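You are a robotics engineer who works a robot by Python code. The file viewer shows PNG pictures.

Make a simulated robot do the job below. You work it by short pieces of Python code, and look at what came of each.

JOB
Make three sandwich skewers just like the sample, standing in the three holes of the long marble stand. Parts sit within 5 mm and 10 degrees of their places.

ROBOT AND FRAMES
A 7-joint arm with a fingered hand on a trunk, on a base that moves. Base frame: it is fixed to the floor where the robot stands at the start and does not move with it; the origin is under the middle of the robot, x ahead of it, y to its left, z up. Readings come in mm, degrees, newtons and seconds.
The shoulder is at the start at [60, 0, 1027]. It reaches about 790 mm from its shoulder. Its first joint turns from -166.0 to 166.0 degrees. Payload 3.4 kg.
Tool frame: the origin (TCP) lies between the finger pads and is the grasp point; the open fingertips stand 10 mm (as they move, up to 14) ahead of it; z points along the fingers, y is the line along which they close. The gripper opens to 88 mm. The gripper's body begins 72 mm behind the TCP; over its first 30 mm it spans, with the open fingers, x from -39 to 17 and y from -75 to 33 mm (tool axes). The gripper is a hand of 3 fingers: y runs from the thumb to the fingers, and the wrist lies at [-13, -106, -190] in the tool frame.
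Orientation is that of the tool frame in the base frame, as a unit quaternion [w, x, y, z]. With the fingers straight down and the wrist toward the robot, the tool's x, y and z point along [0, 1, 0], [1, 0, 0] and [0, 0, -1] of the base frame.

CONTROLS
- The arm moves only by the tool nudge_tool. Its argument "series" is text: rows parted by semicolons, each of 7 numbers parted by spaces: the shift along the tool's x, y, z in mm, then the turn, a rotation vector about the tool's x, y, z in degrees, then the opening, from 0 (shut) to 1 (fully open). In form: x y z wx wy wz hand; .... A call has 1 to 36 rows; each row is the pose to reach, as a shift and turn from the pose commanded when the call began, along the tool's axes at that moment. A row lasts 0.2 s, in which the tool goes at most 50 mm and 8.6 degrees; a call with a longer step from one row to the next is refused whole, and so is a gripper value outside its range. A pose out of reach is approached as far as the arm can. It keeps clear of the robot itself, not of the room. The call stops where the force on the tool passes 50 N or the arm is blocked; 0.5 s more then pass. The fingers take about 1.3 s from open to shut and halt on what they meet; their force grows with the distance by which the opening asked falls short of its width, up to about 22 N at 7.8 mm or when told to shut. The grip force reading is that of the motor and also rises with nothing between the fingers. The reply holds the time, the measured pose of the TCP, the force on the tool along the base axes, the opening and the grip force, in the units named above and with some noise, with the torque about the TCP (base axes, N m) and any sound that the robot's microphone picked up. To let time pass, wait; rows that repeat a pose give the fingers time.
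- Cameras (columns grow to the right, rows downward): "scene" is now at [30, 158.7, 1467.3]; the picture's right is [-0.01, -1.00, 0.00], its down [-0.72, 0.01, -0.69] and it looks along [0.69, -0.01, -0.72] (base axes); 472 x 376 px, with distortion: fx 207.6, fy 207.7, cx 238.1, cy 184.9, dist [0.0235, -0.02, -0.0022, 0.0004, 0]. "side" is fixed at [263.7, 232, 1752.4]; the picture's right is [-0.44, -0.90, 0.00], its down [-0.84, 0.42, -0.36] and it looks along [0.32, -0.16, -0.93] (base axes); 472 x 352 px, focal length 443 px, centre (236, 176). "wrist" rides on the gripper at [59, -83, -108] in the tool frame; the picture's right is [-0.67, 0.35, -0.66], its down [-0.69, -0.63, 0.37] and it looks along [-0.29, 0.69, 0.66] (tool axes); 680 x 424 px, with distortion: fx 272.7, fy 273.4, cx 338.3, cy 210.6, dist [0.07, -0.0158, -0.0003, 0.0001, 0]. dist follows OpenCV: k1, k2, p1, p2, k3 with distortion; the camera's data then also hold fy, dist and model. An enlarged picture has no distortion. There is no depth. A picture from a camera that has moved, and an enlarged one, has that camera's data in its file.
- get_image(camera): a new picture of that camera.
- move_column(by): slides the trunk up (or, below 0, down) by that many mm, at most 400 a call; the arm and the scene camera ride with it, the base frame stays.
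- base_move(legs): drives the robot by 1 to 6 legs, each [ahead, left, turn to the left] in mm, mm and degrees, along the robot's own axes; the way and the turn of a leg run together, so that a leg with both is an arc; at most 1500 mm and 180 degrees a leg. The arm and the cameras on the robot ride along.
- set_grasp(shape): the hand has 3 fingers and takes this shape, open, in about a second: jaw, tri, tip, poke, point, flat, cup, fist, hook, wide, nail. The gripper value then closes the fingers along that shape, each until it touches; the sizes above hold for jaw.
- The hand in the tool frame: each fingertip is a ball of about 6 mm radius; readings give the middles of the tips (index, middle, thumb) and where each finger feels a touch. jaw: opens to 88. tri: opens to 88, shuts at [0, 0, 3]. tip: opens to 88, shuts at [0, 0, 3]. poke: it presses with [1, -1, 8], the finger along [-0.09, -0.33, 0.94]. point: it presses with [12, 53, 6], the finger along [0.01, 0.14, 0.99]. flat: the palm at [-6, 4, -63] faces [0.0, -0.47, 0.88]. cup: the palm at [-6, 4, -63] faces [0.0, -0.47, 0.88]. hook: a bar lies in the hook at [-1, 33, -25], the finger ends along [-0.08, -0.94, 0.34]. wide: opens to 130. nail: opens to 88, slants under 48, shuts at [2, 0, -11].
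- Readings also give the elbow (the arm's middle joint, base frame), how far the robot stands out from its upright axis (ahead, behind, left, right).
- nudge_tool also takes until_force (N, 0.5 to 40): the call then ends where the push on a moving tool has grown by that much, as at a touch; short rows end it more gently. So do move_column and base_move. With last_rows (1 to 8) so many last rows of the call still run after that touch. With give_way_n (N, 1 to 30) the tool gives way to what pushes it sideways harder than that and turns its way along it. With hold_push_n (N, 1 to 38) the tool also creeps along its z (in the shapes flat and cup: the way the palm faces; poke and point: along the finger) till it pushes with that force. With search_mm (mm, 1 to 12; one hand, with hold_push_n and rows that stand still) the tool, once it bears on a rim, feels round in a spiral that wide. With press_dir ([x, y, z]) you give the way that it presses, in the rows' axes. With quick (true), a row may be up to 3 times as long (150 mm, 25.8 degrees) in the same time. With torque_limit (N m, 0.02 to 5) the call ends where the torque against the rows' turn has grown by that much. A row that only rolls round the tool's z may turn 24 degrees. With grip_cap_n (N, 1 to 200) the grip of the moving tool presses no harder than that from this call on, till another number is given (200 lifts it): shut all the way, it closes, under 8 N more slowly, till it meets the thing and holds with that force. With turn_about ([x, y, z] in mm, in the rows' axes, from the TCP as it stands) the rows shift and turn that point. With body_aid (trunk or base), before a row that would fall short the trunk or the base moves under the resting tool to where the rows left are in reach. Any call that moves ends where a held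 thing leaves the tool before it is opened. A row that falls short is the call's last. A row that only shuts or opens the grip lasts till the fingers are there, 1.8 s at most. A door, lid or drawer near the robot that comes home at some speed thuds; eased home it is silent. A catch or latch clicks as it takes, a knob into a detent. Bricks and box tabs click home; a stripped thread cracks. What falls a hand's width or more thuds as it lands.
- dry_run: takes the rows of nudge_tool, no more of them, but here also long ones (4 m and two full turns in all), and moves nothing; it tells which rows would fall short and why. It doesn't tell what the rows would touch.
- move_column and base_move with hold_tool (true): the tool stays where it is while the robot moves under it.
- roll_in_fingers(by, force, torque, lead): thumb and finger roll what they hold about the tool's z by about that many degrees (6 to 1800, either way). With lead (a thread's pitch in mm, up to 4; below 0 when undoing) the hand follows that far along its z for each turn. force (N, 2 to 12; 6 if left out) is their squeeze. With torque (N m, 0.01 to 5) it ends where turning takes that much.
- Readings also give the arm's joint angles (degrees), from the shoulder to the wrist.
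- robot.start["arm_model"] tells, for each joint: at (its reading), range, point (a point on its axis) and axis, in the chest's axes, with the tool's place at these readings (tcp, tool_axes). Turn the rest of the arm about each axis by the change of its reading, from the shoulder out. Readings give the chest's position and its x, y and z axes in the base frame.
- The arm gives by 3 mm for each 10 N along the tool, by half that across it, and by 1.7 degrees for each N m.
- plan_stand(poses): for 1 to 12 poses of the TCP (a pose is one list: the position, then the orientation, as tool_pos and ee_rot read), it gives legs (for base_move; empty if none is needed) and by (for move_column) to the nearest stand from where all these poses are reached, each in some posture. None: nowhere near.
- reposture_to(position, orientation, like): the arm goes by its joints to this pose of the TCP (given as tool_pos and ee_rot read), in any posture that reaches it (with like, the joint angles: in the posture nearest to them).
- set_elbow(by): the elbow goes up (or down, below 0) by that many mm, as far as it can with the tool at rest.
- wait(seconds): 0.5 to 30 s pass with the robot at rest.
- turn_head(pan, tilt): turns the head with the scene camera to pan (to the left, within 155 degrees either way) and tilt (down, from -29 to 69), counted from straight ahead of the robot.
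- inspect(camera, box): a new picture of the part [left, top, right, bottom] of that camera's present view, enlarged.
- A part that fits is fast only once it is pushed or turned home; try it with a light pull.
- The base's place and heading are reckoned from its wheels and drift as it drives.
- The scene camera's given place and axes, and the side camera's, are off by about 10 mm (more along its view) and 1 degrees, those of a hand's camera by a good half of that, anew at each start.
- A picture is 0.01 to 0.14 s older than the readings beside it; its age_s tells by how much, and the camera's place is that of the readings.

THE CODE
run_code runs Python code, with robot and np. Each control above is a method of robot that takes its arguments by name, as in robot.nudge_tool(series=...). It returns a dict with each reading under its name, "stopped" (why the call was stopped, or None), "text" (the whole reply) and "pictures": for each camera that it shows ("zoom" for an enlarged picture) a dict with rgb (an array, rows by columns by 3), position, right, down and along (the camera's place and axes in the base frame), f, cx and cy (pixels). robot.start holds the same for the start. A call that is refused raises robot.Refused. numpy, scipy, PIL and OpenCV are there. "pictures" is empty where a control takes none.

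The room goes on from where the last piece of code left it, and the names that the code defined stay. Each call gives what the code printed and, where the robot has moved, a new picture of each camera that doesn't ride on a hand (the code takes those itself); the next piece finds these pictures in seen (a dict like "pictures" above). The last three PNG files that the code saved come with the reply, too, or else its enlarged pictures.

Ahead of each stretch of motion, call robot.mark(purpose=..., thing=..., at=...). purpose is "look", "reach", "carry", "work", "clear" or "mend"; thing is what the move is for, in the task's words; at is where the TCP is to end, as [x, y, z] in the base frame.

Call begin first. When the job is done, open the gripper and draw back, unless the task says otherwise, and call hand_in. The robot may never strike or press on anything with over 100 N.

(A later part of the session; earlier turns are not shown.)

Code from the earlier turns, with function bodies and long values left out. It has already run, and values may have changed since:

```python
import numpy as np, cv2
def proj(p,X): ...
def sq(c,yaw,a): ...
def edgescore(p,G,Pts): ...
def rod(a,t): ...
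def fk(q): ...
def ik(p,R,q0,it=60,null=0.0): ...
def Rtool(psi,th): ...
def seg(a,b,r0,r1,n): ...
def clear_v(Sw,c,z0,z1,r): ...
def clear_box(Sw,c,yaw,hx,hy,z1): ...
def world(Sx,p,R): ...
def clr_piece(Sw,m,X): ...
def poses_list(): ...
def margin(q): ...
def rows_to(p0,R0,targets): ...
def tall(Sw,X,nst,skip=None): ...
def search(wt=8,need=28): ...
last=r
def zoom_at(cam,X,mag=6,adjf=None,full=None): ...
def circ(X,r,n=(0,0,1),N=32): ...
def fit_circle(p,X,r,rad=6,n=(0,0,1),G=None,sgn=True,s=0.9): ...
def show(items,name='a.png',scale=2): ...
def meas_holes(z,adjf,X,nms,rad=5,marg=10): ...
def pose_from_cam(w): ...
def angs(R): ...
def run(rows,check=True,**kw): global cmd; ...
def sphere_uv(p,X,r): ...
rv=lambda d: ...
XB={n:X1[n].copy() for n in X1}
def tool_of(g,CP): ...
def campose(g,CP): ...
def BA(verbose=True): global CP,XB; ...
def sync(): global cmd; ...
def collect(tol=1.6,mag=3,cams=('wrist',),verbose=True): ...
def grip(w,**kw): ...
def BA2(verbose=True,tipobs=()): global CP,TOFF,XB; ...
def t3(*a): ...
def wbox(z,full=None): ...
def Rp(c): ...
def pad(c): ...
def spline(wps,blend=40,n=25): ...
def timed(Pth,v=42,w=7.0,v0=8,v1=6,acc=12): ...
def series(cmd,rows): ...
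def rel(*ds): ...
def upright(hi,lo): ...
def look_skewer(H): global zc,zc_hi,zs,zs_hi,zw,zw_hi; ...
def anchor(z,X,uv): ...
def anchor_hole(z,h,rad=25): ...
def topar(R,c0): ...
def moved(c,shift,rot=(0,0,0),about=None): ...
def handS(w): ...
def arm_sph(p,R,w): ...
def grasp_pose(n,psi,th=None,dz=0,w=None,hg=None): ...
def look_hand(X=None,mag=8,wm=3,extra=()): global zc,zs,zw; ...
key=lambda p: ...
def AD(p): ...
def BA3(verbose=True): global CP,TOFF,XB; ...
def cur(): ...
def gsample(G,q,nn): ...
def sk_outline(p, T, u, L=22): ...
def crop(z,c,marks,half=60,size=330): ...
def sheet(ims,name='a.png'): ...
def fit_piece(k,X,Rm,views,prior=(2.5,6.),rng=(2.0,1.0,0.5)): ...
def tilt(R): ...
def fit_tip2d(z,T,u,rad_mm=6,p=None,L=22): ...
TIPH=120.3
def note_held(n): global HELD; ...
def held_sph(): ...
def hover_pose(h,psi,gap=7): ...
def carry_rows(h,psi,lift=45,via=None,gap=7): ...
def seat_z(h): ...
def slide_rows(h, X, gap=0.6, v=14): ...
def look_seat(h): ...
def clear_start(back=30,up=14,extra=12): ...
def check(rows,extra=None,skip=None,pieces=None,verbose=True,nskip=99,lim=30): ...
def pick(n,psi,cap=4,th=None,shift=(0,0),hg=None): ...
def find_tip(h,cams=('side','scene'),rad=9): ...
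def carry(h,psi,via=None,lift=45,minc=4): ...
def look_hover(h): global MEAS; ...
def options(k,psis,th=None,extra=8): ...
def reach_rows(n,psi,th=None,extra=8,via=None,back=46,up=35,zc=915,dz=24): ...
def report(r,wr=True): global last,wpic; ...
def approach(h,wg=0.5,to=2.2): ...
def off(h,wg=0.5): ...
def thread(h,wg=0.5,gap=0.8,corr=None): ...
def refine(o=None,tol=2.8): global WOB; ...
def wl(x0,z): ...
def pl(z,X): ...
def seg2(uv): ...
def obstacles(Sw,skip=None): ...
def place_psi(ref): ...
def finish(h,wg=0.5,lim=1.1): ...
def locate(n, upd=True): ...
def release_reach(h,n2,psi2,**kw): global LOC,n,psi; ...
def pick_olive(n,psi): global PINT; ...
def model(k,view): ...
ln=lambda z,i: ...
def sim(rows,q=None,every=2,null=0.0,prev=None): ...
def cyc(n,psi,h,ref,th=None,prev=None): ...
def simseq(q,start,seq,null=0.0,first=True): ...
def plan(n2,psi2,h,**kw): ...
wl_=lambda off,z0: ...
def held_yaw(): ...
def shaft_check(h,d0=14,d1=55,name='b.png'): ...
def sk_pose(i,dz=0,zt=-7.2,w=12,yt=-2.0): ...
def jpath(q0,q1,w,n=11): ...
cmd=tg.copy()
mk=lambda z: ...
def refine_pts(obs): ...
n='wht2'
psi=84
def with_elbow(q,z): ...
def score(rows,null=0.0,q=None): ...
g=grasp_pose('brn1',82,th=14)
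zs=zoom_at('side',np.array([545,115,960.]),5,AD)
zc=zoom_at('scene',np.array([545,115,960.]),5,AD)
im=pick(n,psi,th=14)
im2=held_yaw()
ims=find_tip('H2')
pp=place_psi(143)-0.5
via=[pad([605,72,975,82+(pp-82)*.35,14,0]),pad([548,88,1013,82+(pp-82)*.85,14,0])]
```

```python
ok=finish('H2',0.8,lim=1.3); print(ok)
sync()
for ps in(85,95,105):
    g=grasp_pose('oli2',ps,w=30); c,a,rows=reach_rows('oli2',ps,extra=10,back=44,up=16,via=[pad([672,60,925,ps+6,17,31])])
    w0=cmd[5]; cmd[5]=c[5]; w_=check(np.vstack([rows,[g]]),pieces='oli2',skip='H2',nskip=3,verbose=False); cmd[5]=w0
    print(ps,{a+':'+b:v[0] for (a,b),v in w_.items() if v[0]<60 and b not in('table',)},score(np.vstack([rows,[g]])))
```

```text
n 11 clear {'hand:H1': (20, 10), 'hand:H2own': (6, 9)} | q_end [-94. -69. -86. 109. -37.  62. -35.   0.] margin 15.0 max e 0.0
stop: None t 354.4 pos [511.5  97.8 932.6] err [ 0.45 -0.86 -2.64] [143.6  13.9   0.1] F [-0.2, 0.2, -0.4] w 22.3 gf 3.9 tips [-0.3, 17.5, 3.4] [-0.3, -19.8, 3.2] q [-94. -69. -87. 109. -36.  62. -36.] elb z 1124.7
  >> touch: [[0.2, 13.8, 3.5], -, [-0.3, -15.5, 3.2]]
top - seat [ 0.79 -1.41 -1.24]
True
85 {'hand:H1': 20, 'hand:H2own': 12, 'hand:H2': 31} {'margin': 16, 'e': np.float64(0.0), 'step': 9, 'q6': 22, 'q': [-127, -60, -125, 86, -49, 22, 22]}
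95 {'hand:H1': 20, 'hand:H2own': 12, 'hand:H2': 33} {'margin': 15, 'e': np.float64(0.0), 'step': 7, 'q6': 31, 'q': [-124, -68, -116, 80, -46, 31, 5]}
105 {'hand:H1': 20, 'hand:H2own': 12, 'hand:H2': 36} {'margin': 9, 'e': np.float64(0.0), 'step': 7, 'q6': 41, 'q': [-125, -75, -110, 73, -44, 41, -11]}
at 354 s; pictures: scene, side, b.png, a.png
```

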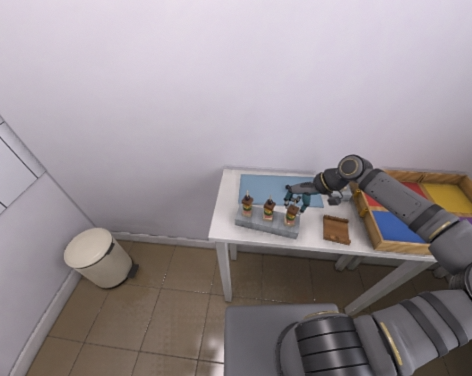

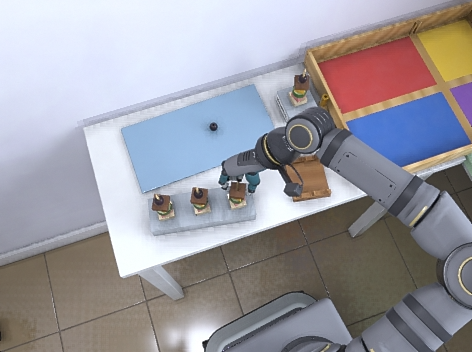

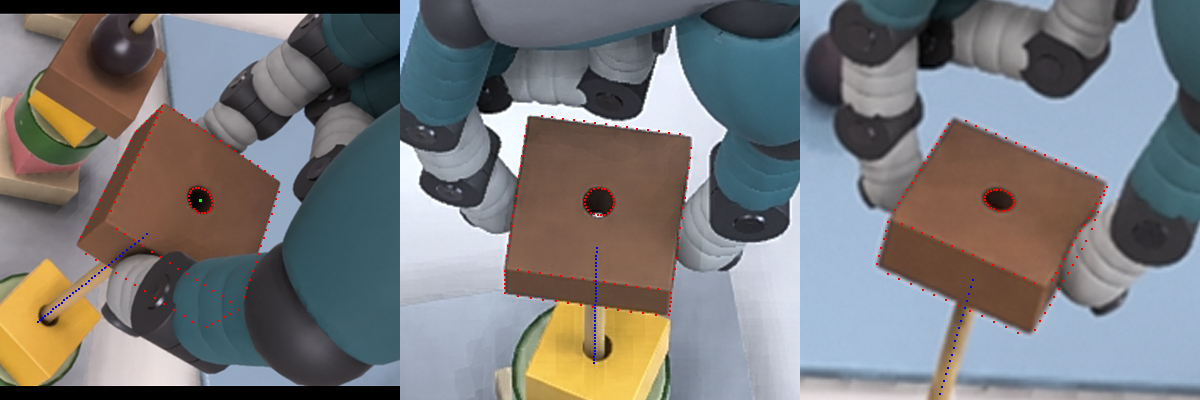

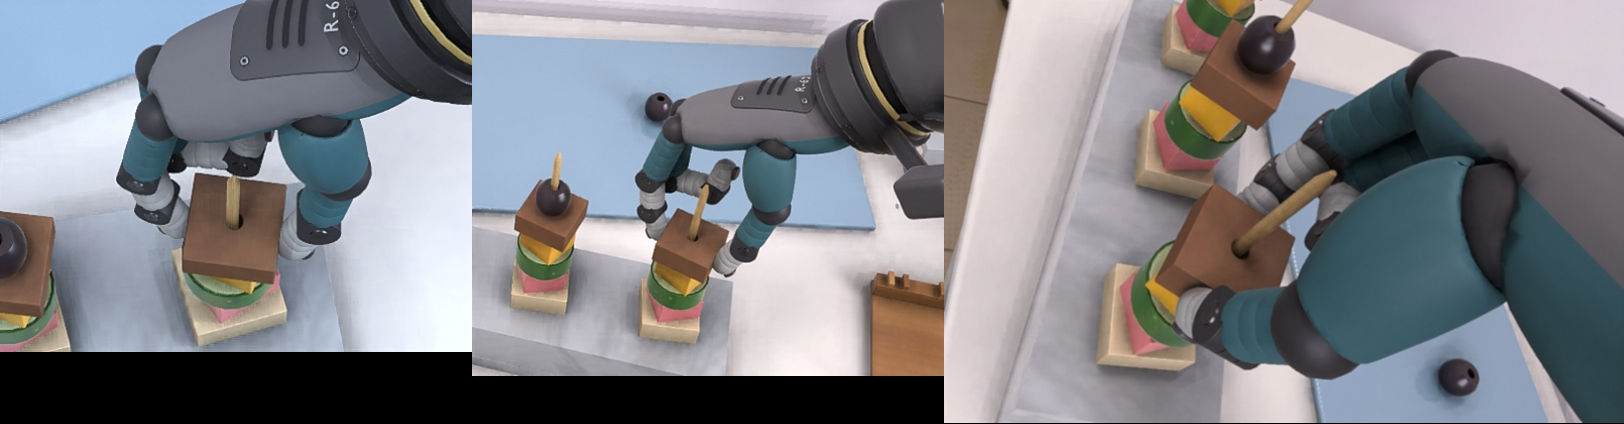

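```python
release_reach('H2','oli2',97,extra=10,back=44,up=16,via=[pad([672,60,925,103,17,31])])
```

```text
n 12 clear {'hand:H1': (20, 0), 'hand:H2own': (12, 0)} | q_end [-123.  -68. -113.   79.  -45.   35.    2.    0.] margin 15.0 max e 0.0
stop: None t 356.0 pos [511.5  97.7 932.6] err [-0.21  0.09 -0.59] [143.6  13.9   0.1] F [0.8, 0.7, -0.3] w 41.4 gf 0.0 tips [-0.1, 27.6, 4.6] [-0.2, -28.2, 2.4] q [-94. -69. -87. 109. -36.  62. -36.] elb z 1124.7
stop: None t 359.0 pos [703.6  61.6 862.8] err [ 0.03 -0.08  0.37] [97.1 17.9 -0.2] F [0.3, 0.2, 0.7] w 30.3 gf 0.1 tips [-0.1, 20.7, 2.9] [0.0, -21.9, 3.6] q [-124.  -67. -114.   79.  -44.   35.    1.] elb z 1114.9
no landmarks
target oli2 seen at [-0.81  0.35] score 6.4 (array([-0.3,  1.7]), -7.3) inl 0.84
at 359 s; pictures: scene, side, a.png
```

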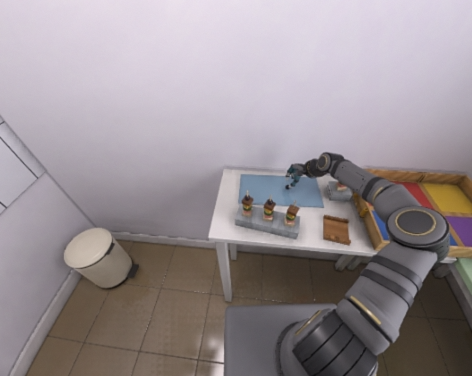

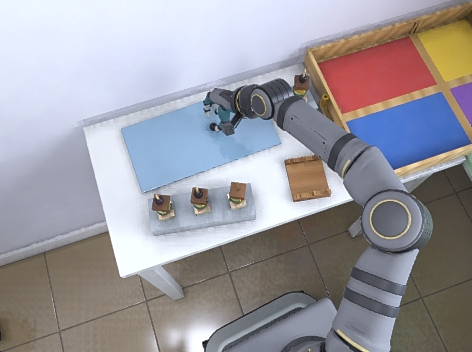

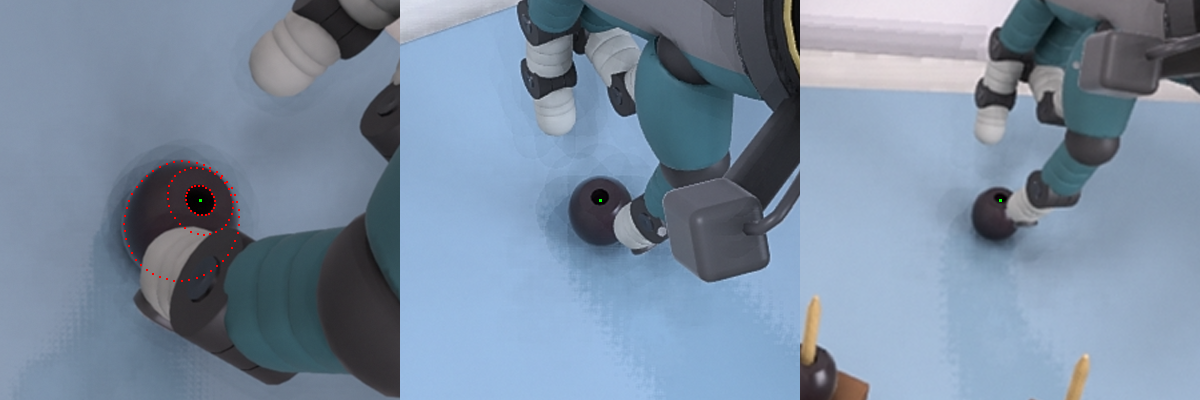

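```python
im=pick_olive(n,psi); ims=find_tip('H2'); sheet([im]+ims,'b.png'); look_hand()
rows=carry_rows('H2',97); print(score(rows)); w_=check(rows,held_sph(),pieces=n,skip='H2',nskip=-3,lim=45)
```

```text
stop: None t 360.4 pos [702.4  60.6 838.8] err [-0.5  -0.74  0.86] [96.9 17.9 -0.1] F [-0.5, 0.3, 0.4] w 30.3 gf 0.0 tips [-0.1, 20.7, 2.9] [0.0, -21.9, 3.6] q [-124.  -70. -116.   79.  -45.   33.    0.] elb z 1105.0
refine 1 landmarks [ 1.06  0.2   0.56 -0.    0.   -0.  ] rms 0.14
pinch - centre: along 0.33 across 0.29 up 1.33
stop: None t 362.2 pos [702.4  61.6 838.2] err [-0.56  0.21  0.06] [96.9 17.9 -0.1] F [-0.6, 0.0, 0.7] w 11.5 gf 2.1 tips [0.5, 13.2, 4.2] [0.3, -13.9, 4.0] q [-124.  -70. -116.   79.  -45.   33.    0.] elb z 1104.0
  >> touch: [[-0.6, 9.0, 3.1], -, [1.2, -9.7, 3.2]]
no landmarks
held [ 3.13 -0.98 -5.84] moved by [-0.92  0.26] score 5.6
tip H2 [ -1.11   0.21 120.3 ] agree True {'side': ([-0.86, 0.17], 4.6), 'scene': ([-1.56, 0.28], 4.9)}
{'margin': 20, 'e': np.float64(0.0), 'step': 8, 'q6': 36, 'q': [-70, -46, -71, 125, -32, 39, 9]}
n 12 clear {'hand:H2': (23, 8), 'held:H2': (24, 8), 'hand:H2own': (13, 11), 'held:H2own': (5, 11)} | q_end [-69. -46. -71. 125. -31.  38.   9.   0.] margin 15.0 max e 0.0
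at 362 s; pictures: scene, side, b.png, a.png
```

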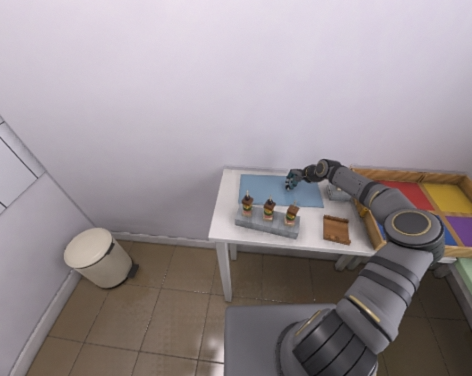

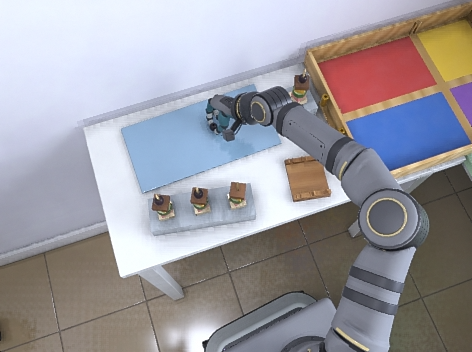

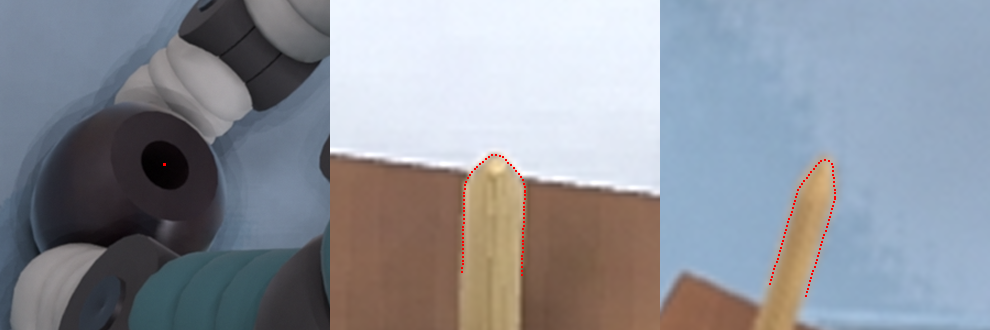

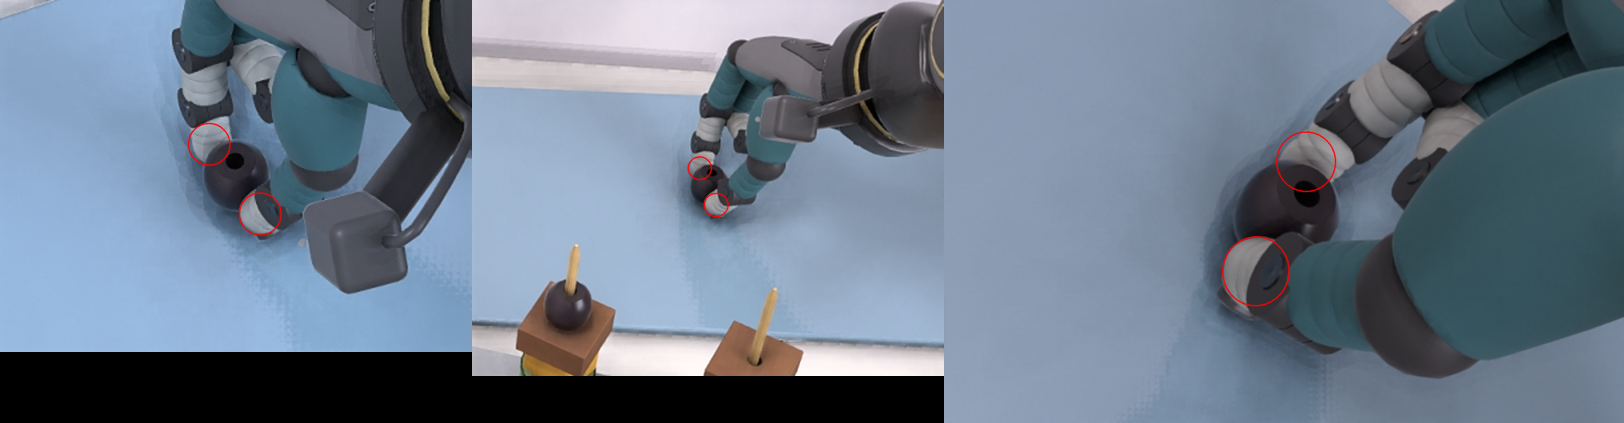

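```python
carry('H2',97)
```

```text
n 12 clear {'hand:H2': (23, 8), 'held:H2': (24, 8), 'hand:H2own': (13, 11), 'held:H2own': (5, 11)} | q_end [-69. -46. -71. 125. -31.  38.   9.   0.] margin 15.0 max e 0.0
stop: None t 365.3 pos [510.1  97.2 999.4] err [-1.04  0.34  0.26] [96.9 17.9  0. ] F [-0.1, -0.4, 0.4] w 11.4 gf 2.1 tips [0.5, 13.2, 4.2] [0.3, -13.9, 4.0] q [-70. -46. -71. 124. -31.  39.   9.] elb z 1216.2
  >> touch: [[-0.3, 9.1, 4.0], -, [1.1, -9.8, 3.4]]
no landmarks
bottom hole - tip: wrist [-1.34 -0.4   6.75] 6.4 fixed [-0.31 -0.48  6.75] 0.91 | top pred [-0.94  0.25 24.74] tilt (array([1.2, 1.3]), -1.4) inl 0.94
at 365 s; pictures: scene, side, a.png
```

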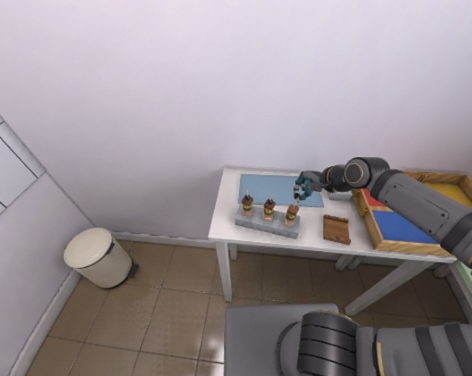

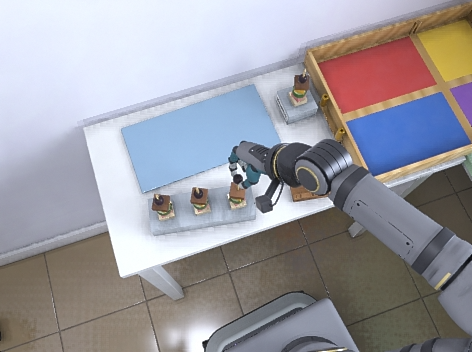

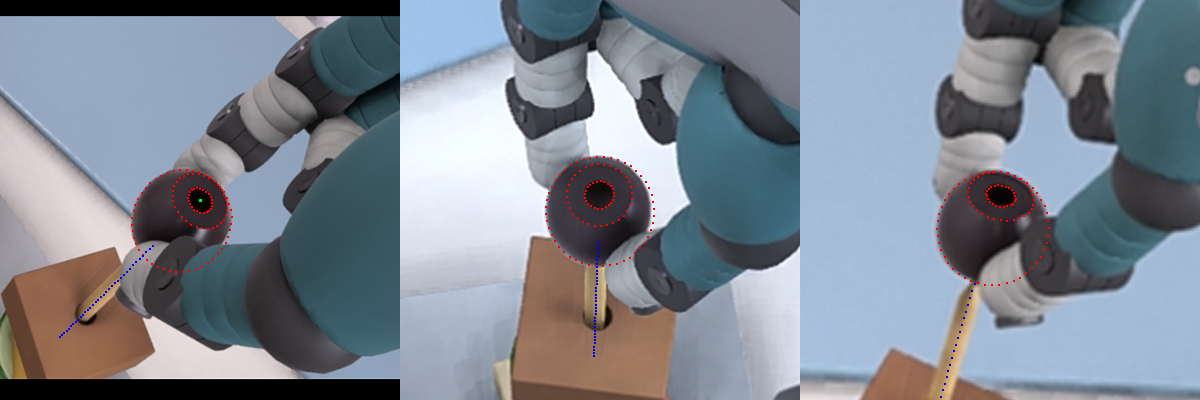

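```python
ok=finish('H2',0.85); print(ok)
```

```text
n 10 clear {'hand:H2own': (7, 9)} | q_end [-73. -45. -80. 130. -34.  30.   8.   0.] margin 17.0 max e 0.0
stop: None t 367.9 pos [512.7  97.5 948.4] err [ 0.95  0.13 -0.22] [96.9 17.9 -0.1] F [0.1, 0.2, 0.5] w 11.4 gf 2.3 tips [0.5, 13.2, 4.2] [0.3, -13.9, 4.0] q [-74. -45. -81. 129. -34.  30.   7.] elb z 1214.6
  >> touch: [[-0.9, 9.3, 3.3], -, [1.1, -8.8, 2.8]]
top - seat [0.38 0.73 0.86]
True
at 368 s; pictures: scene, side, b.png, a.png
```

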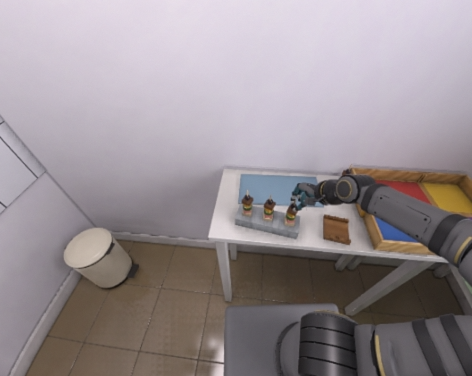

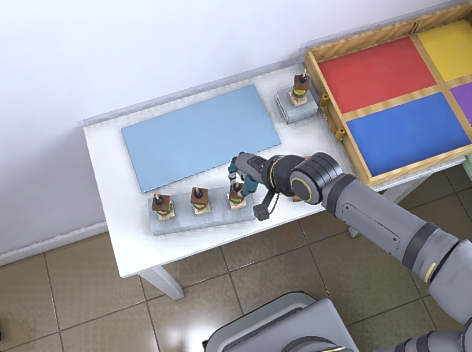

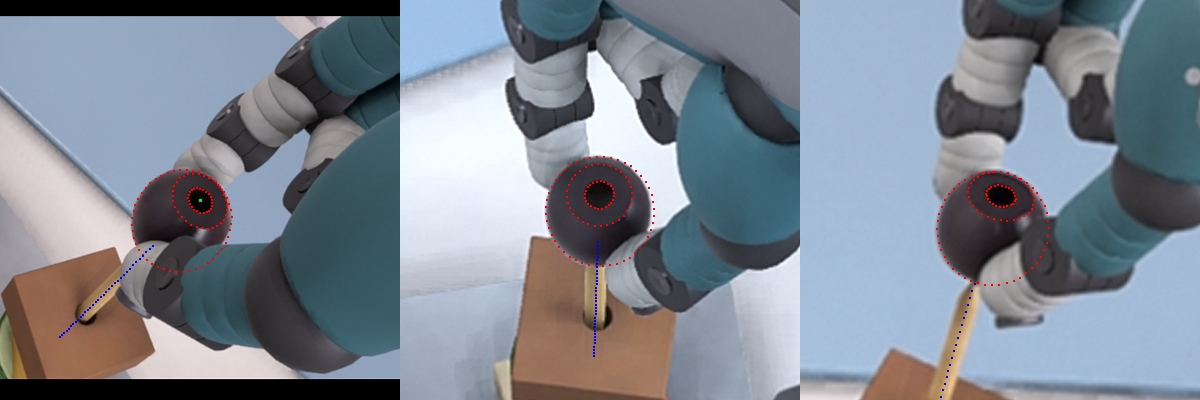

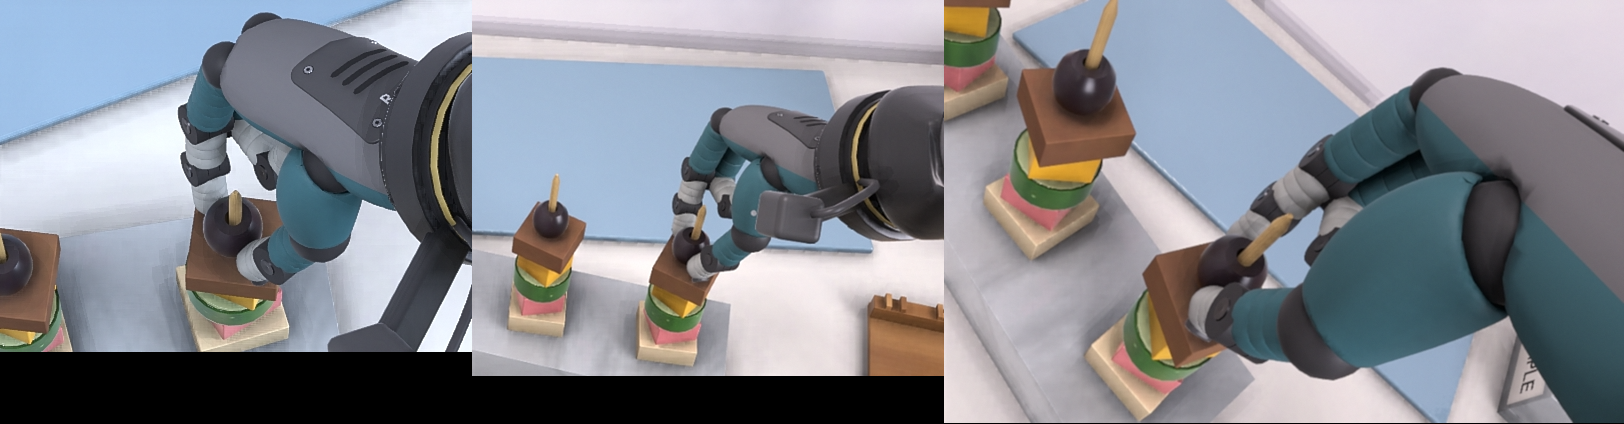

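```python
sync(); c,a=clear_start(52,16,extra=10); e=pad([490,-45,1010,97,18,88])
rows=timed(spline([c,c+pad([1,-10,7]),a,e],blend=[8,25]),v=34)
w0=cmd[5]; cmd[5]=c[5]; w_=check(rows,skip='H2',nskip=3,lim=60); cmd[5]=w0; print(score(rows))
assert robot.dry_run(series=series(cmd,rows))['text'].startswith('every row')
robot.mark(purpose='clear',thing='olive',at=[float(v) for v in e[:3]])
grip(c[5]); run(rows)
Xc=XB['H1']+[0,0,55]; zs=zoom_at('side',Xc,3.6,AD); zc=zoom_at('scene',Xc,5.5,AD); Xs=np.array([668,-135,915.]); zs2=zoom_at('side',Xs,3.6,AD); zc2=zoom_at('scene',Xs,5.5,AD)
show([(zs,[]),(zc,[])],'a.png'); show([(zs2,[]),(zc2,[])],'b.png')
```

```text
n 8 clear {'hand:H1': (45, 0), 'hand:H2own': (11, 0), 'hand:H2': (52, 3)} | q_end [-65. -58. -78. 109. -32.  56. -11.   0.] margin 19.0 max e 0.0
{'margin': 25, 'e': np.float64(0.0), 'step': 5, 'q6': 39, 'q': [-65, -58, -78, 109, -31, 56, -11]}
stop: None t 369.6 pos [512.4  97.5 948.6] err [-0.2   0.12 -0.09] [96.9 17.9 -0.1] F [0.3, 1.0, -0.4] w 28.8 gf 0.0 tips [0.0, 20.6, 4.0] [0.4, -21.4, 2.7] q [-74. -45. -81. 129. -34.  30.   7.] elb z 1214.6
stop: None t 372.5 pos [ 491.2  -46.1 1008.9] err [ 1.2 -1.1 -1.1] [97.  17.9 -0. ] F [0.2, -0.1, -0.9] w 86.5 gf 0.0 tips [-0.1, 47.3, 1.4] [-0.1, -49.8, 1.5] q [-66. -58. -79. 108. -32.  56. -12.] elb z 1171.9
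at 373 s; pictures: scene, side, a.png, b.png
```

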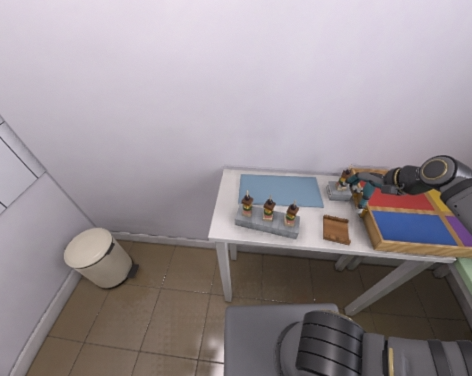

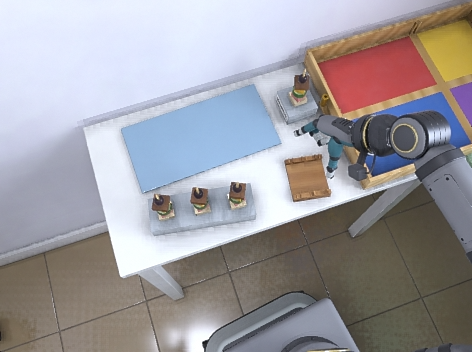

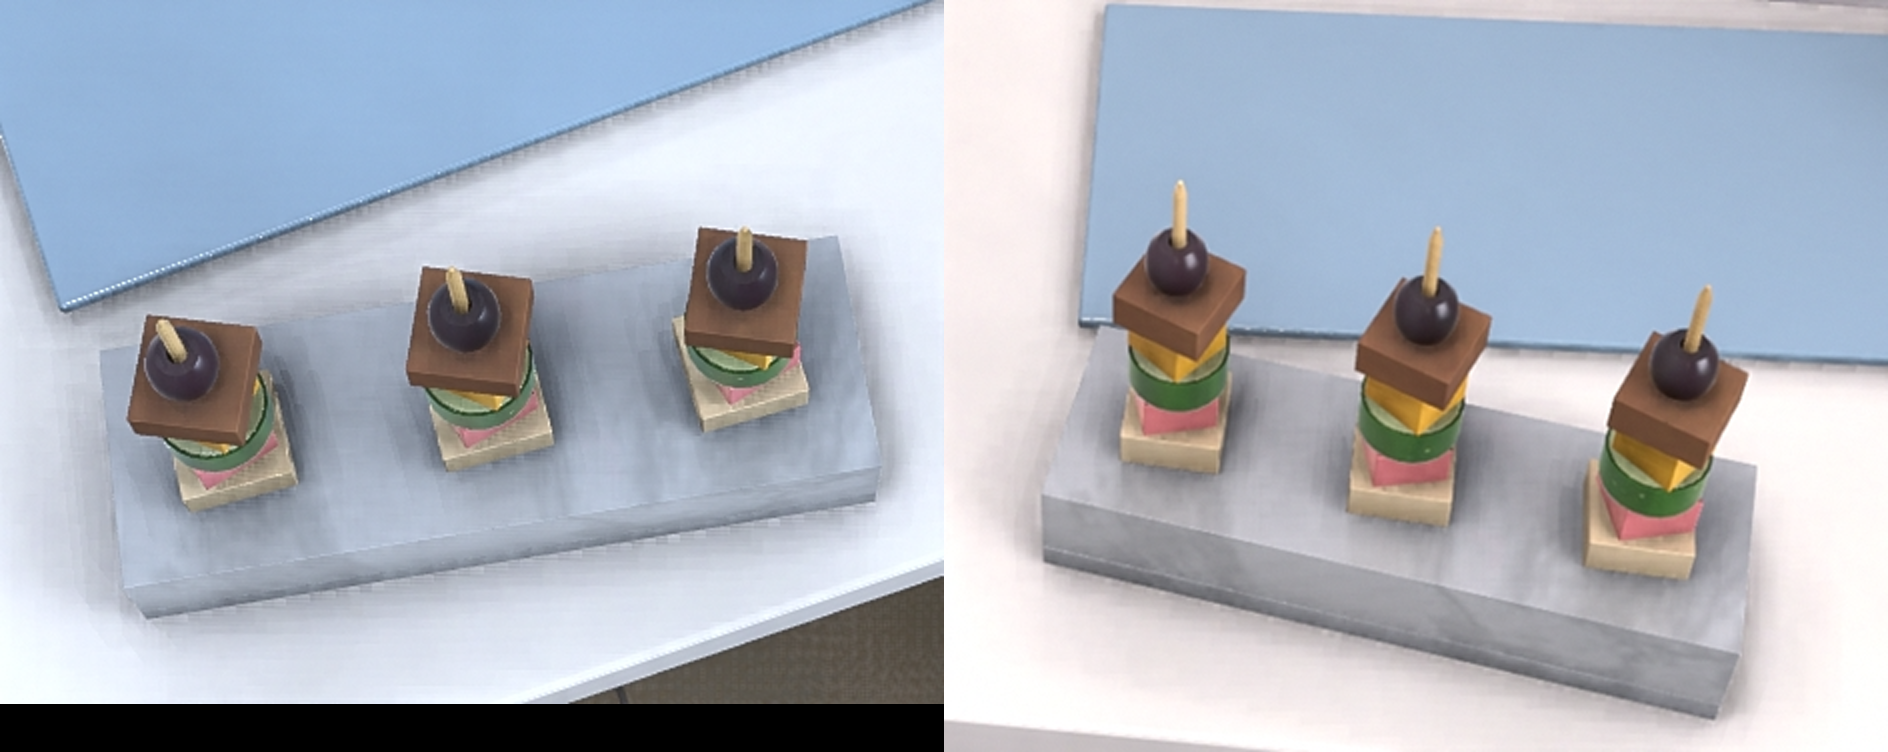

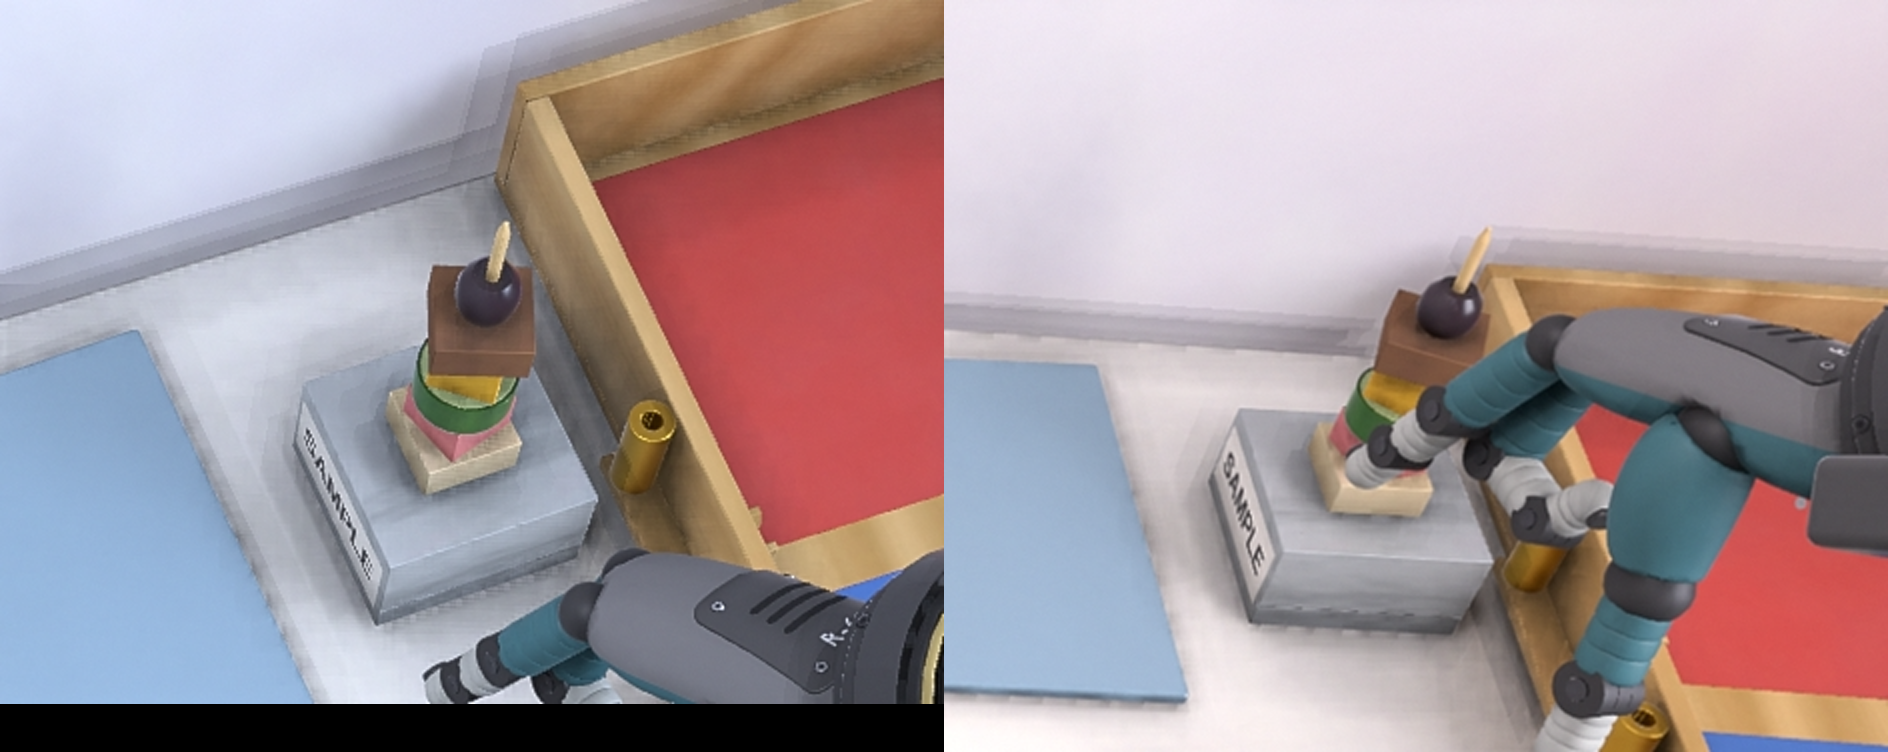

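```python
tips={'H0':((163,322),(1180.5,181)),'H1':((452,269),(1438,228)),'H2':((745,229),(1708.5,286))}
brn={'H0':((242,433),(1196,338)),'H1':((519,387),(1447,383)),'H2':((796,343),(1708,443))}
wht={'H0':((183,503),(1123,448)),'H1':((447,461),(1350,499)),'H2':((703,421),(1586,548))}
for h in tips:
    o=[]
    for d in(tips,brn,wht):
        a_,b_=d[h]; X,e=t3((zs,*a_),(zc,b_[0]-944,b_[1])); o.append(((X-XB[h]).round(1).tolist(),float(e.max())))
    print(h,'tip',o[0],'lean deg',round(np.degrees(np.arctan(np.hypot(*o[0][0][:2])/133)),1),'| brown top corner',o[1])
X,e=t3((zs2,505,222),(zc2,1488-944,227)); print('sample tip',X.round(1),e,'at start',XB['sa_tip'].round(1),'brown top over stand',round(XB['sa_brn_nl'][2]-860,1))
ims=[]
for h in('H0','H1','H2'):
    z=zoom_at('scene',XB[h]+[0,0,58],6,AD); ims.append(crop(z,proj(AD(z),XB[h]+[0,0,55])[0],[(proj(AD(z),XB[h]+np.array([[0,0,zz]]))[0],(255,0,0)) for zz in(94,120.3)],100,500))
sheet(ims,'a.png')
mk=lambda z:[proj(AD(z),XB[k]) for k in('st_a','st_b','st_c','st_d','bd_a','bd_b','bd_c','rk_nl0','rk_nr0','rk_fl','rk_fr','sa_nl','sa_nr','sa_fl','sa_tip')]
z=zoom_at('side',np.array([600,60,830.]),1.8,AD); show([(z,mk(z))],'b.png',3)
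```

```text
H0 tip ([-1.2, 0.8, 121.3], 0.26) lean deg 0.6 | brown top corner ([-21.2, -4.5, 73.6], 0.83)
H1 tip ([1.4, 0.7, 120.4], 0.02) lean deg 0.7 | brown top corner ([-21.9, -3.9, 78.6], 0.67)
H2 tip ([-0.3, 0.5, 120.4], 0.04) lean deg 0.3 | brown top corner ([-20.8, -4.3, 75.0], 0.68)
sample tip [ 669.4 -135.9  980.3] [0.11 0.11] at start [ 669.5 -136.4  980.2] brown top over stand 75.4
at 373 s; pictures: a.png, b.png
```

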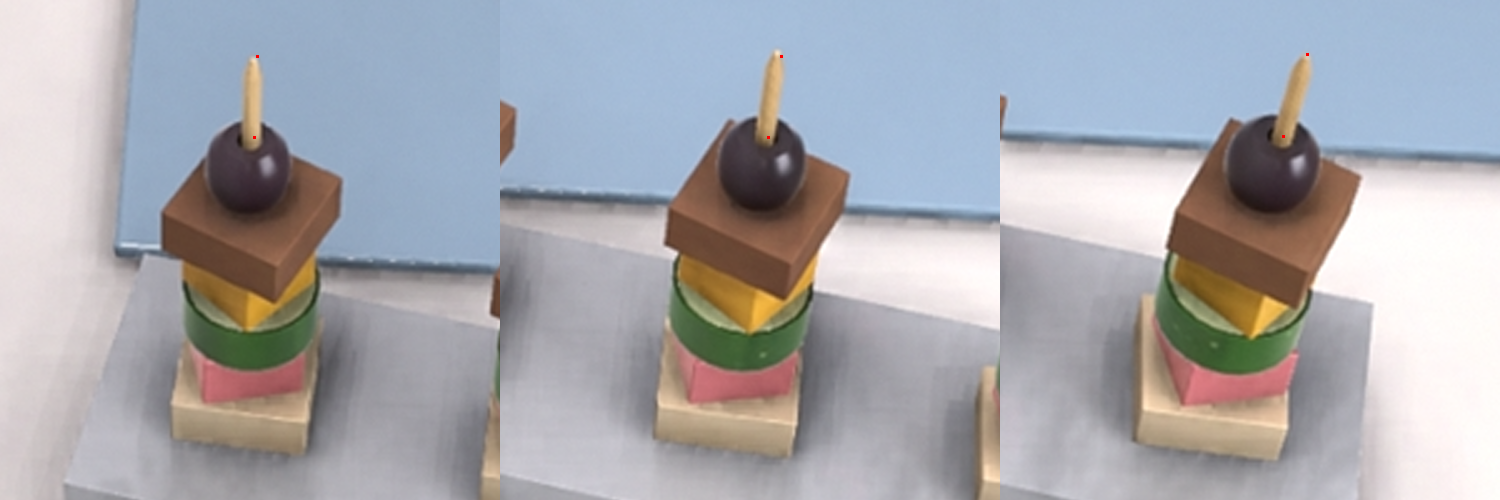

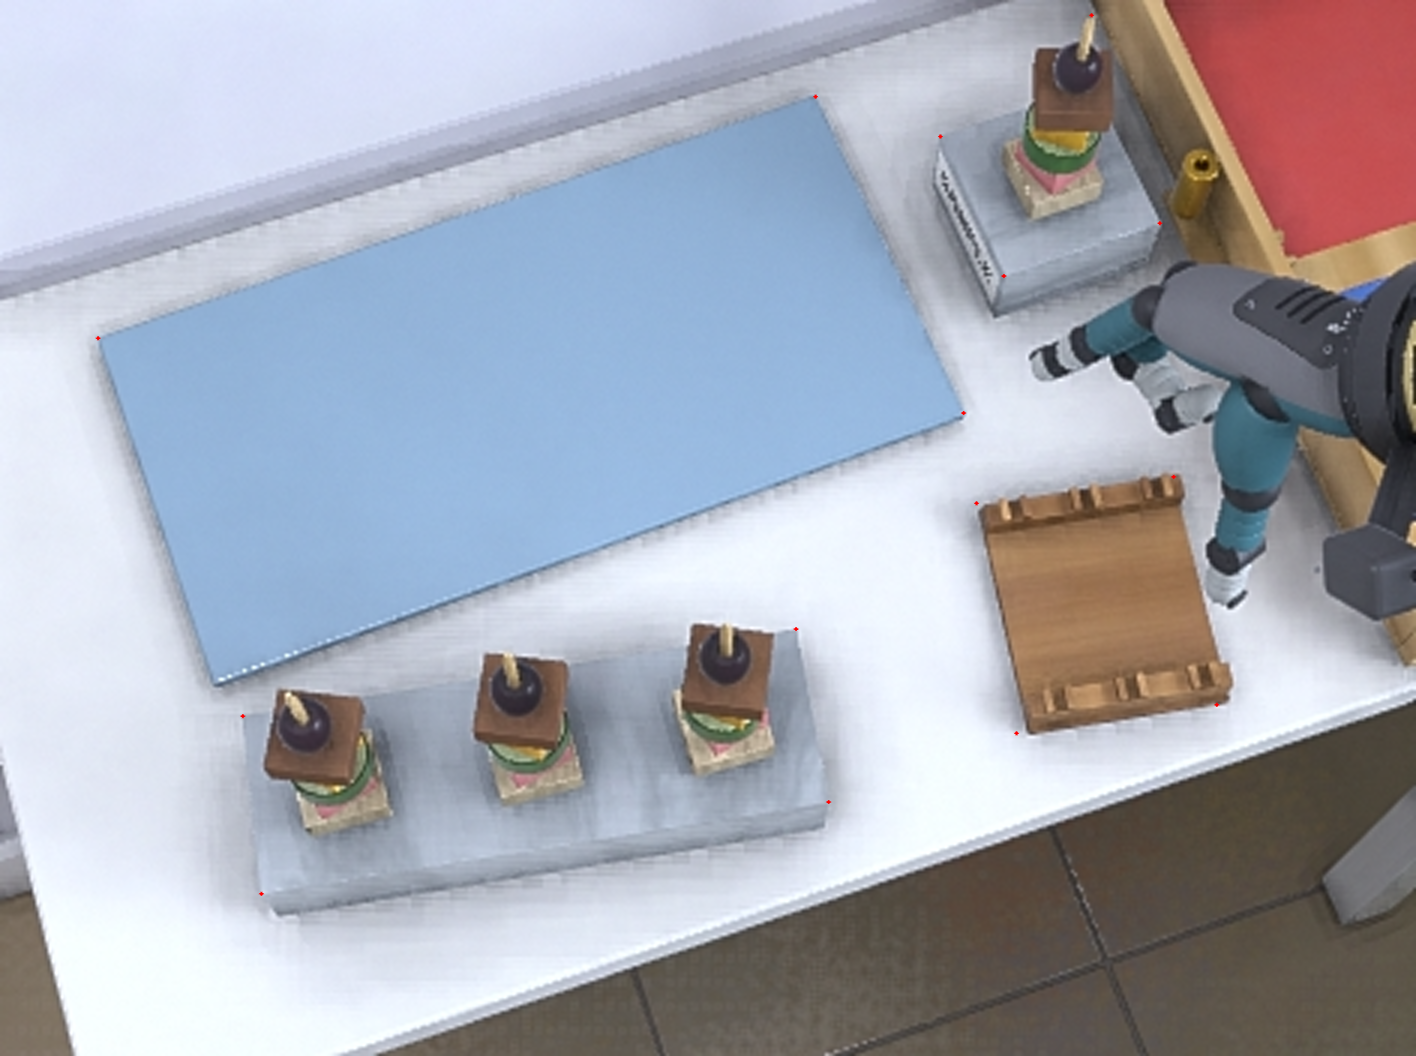

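Request:
hand_in()

```text
Handed in.
```

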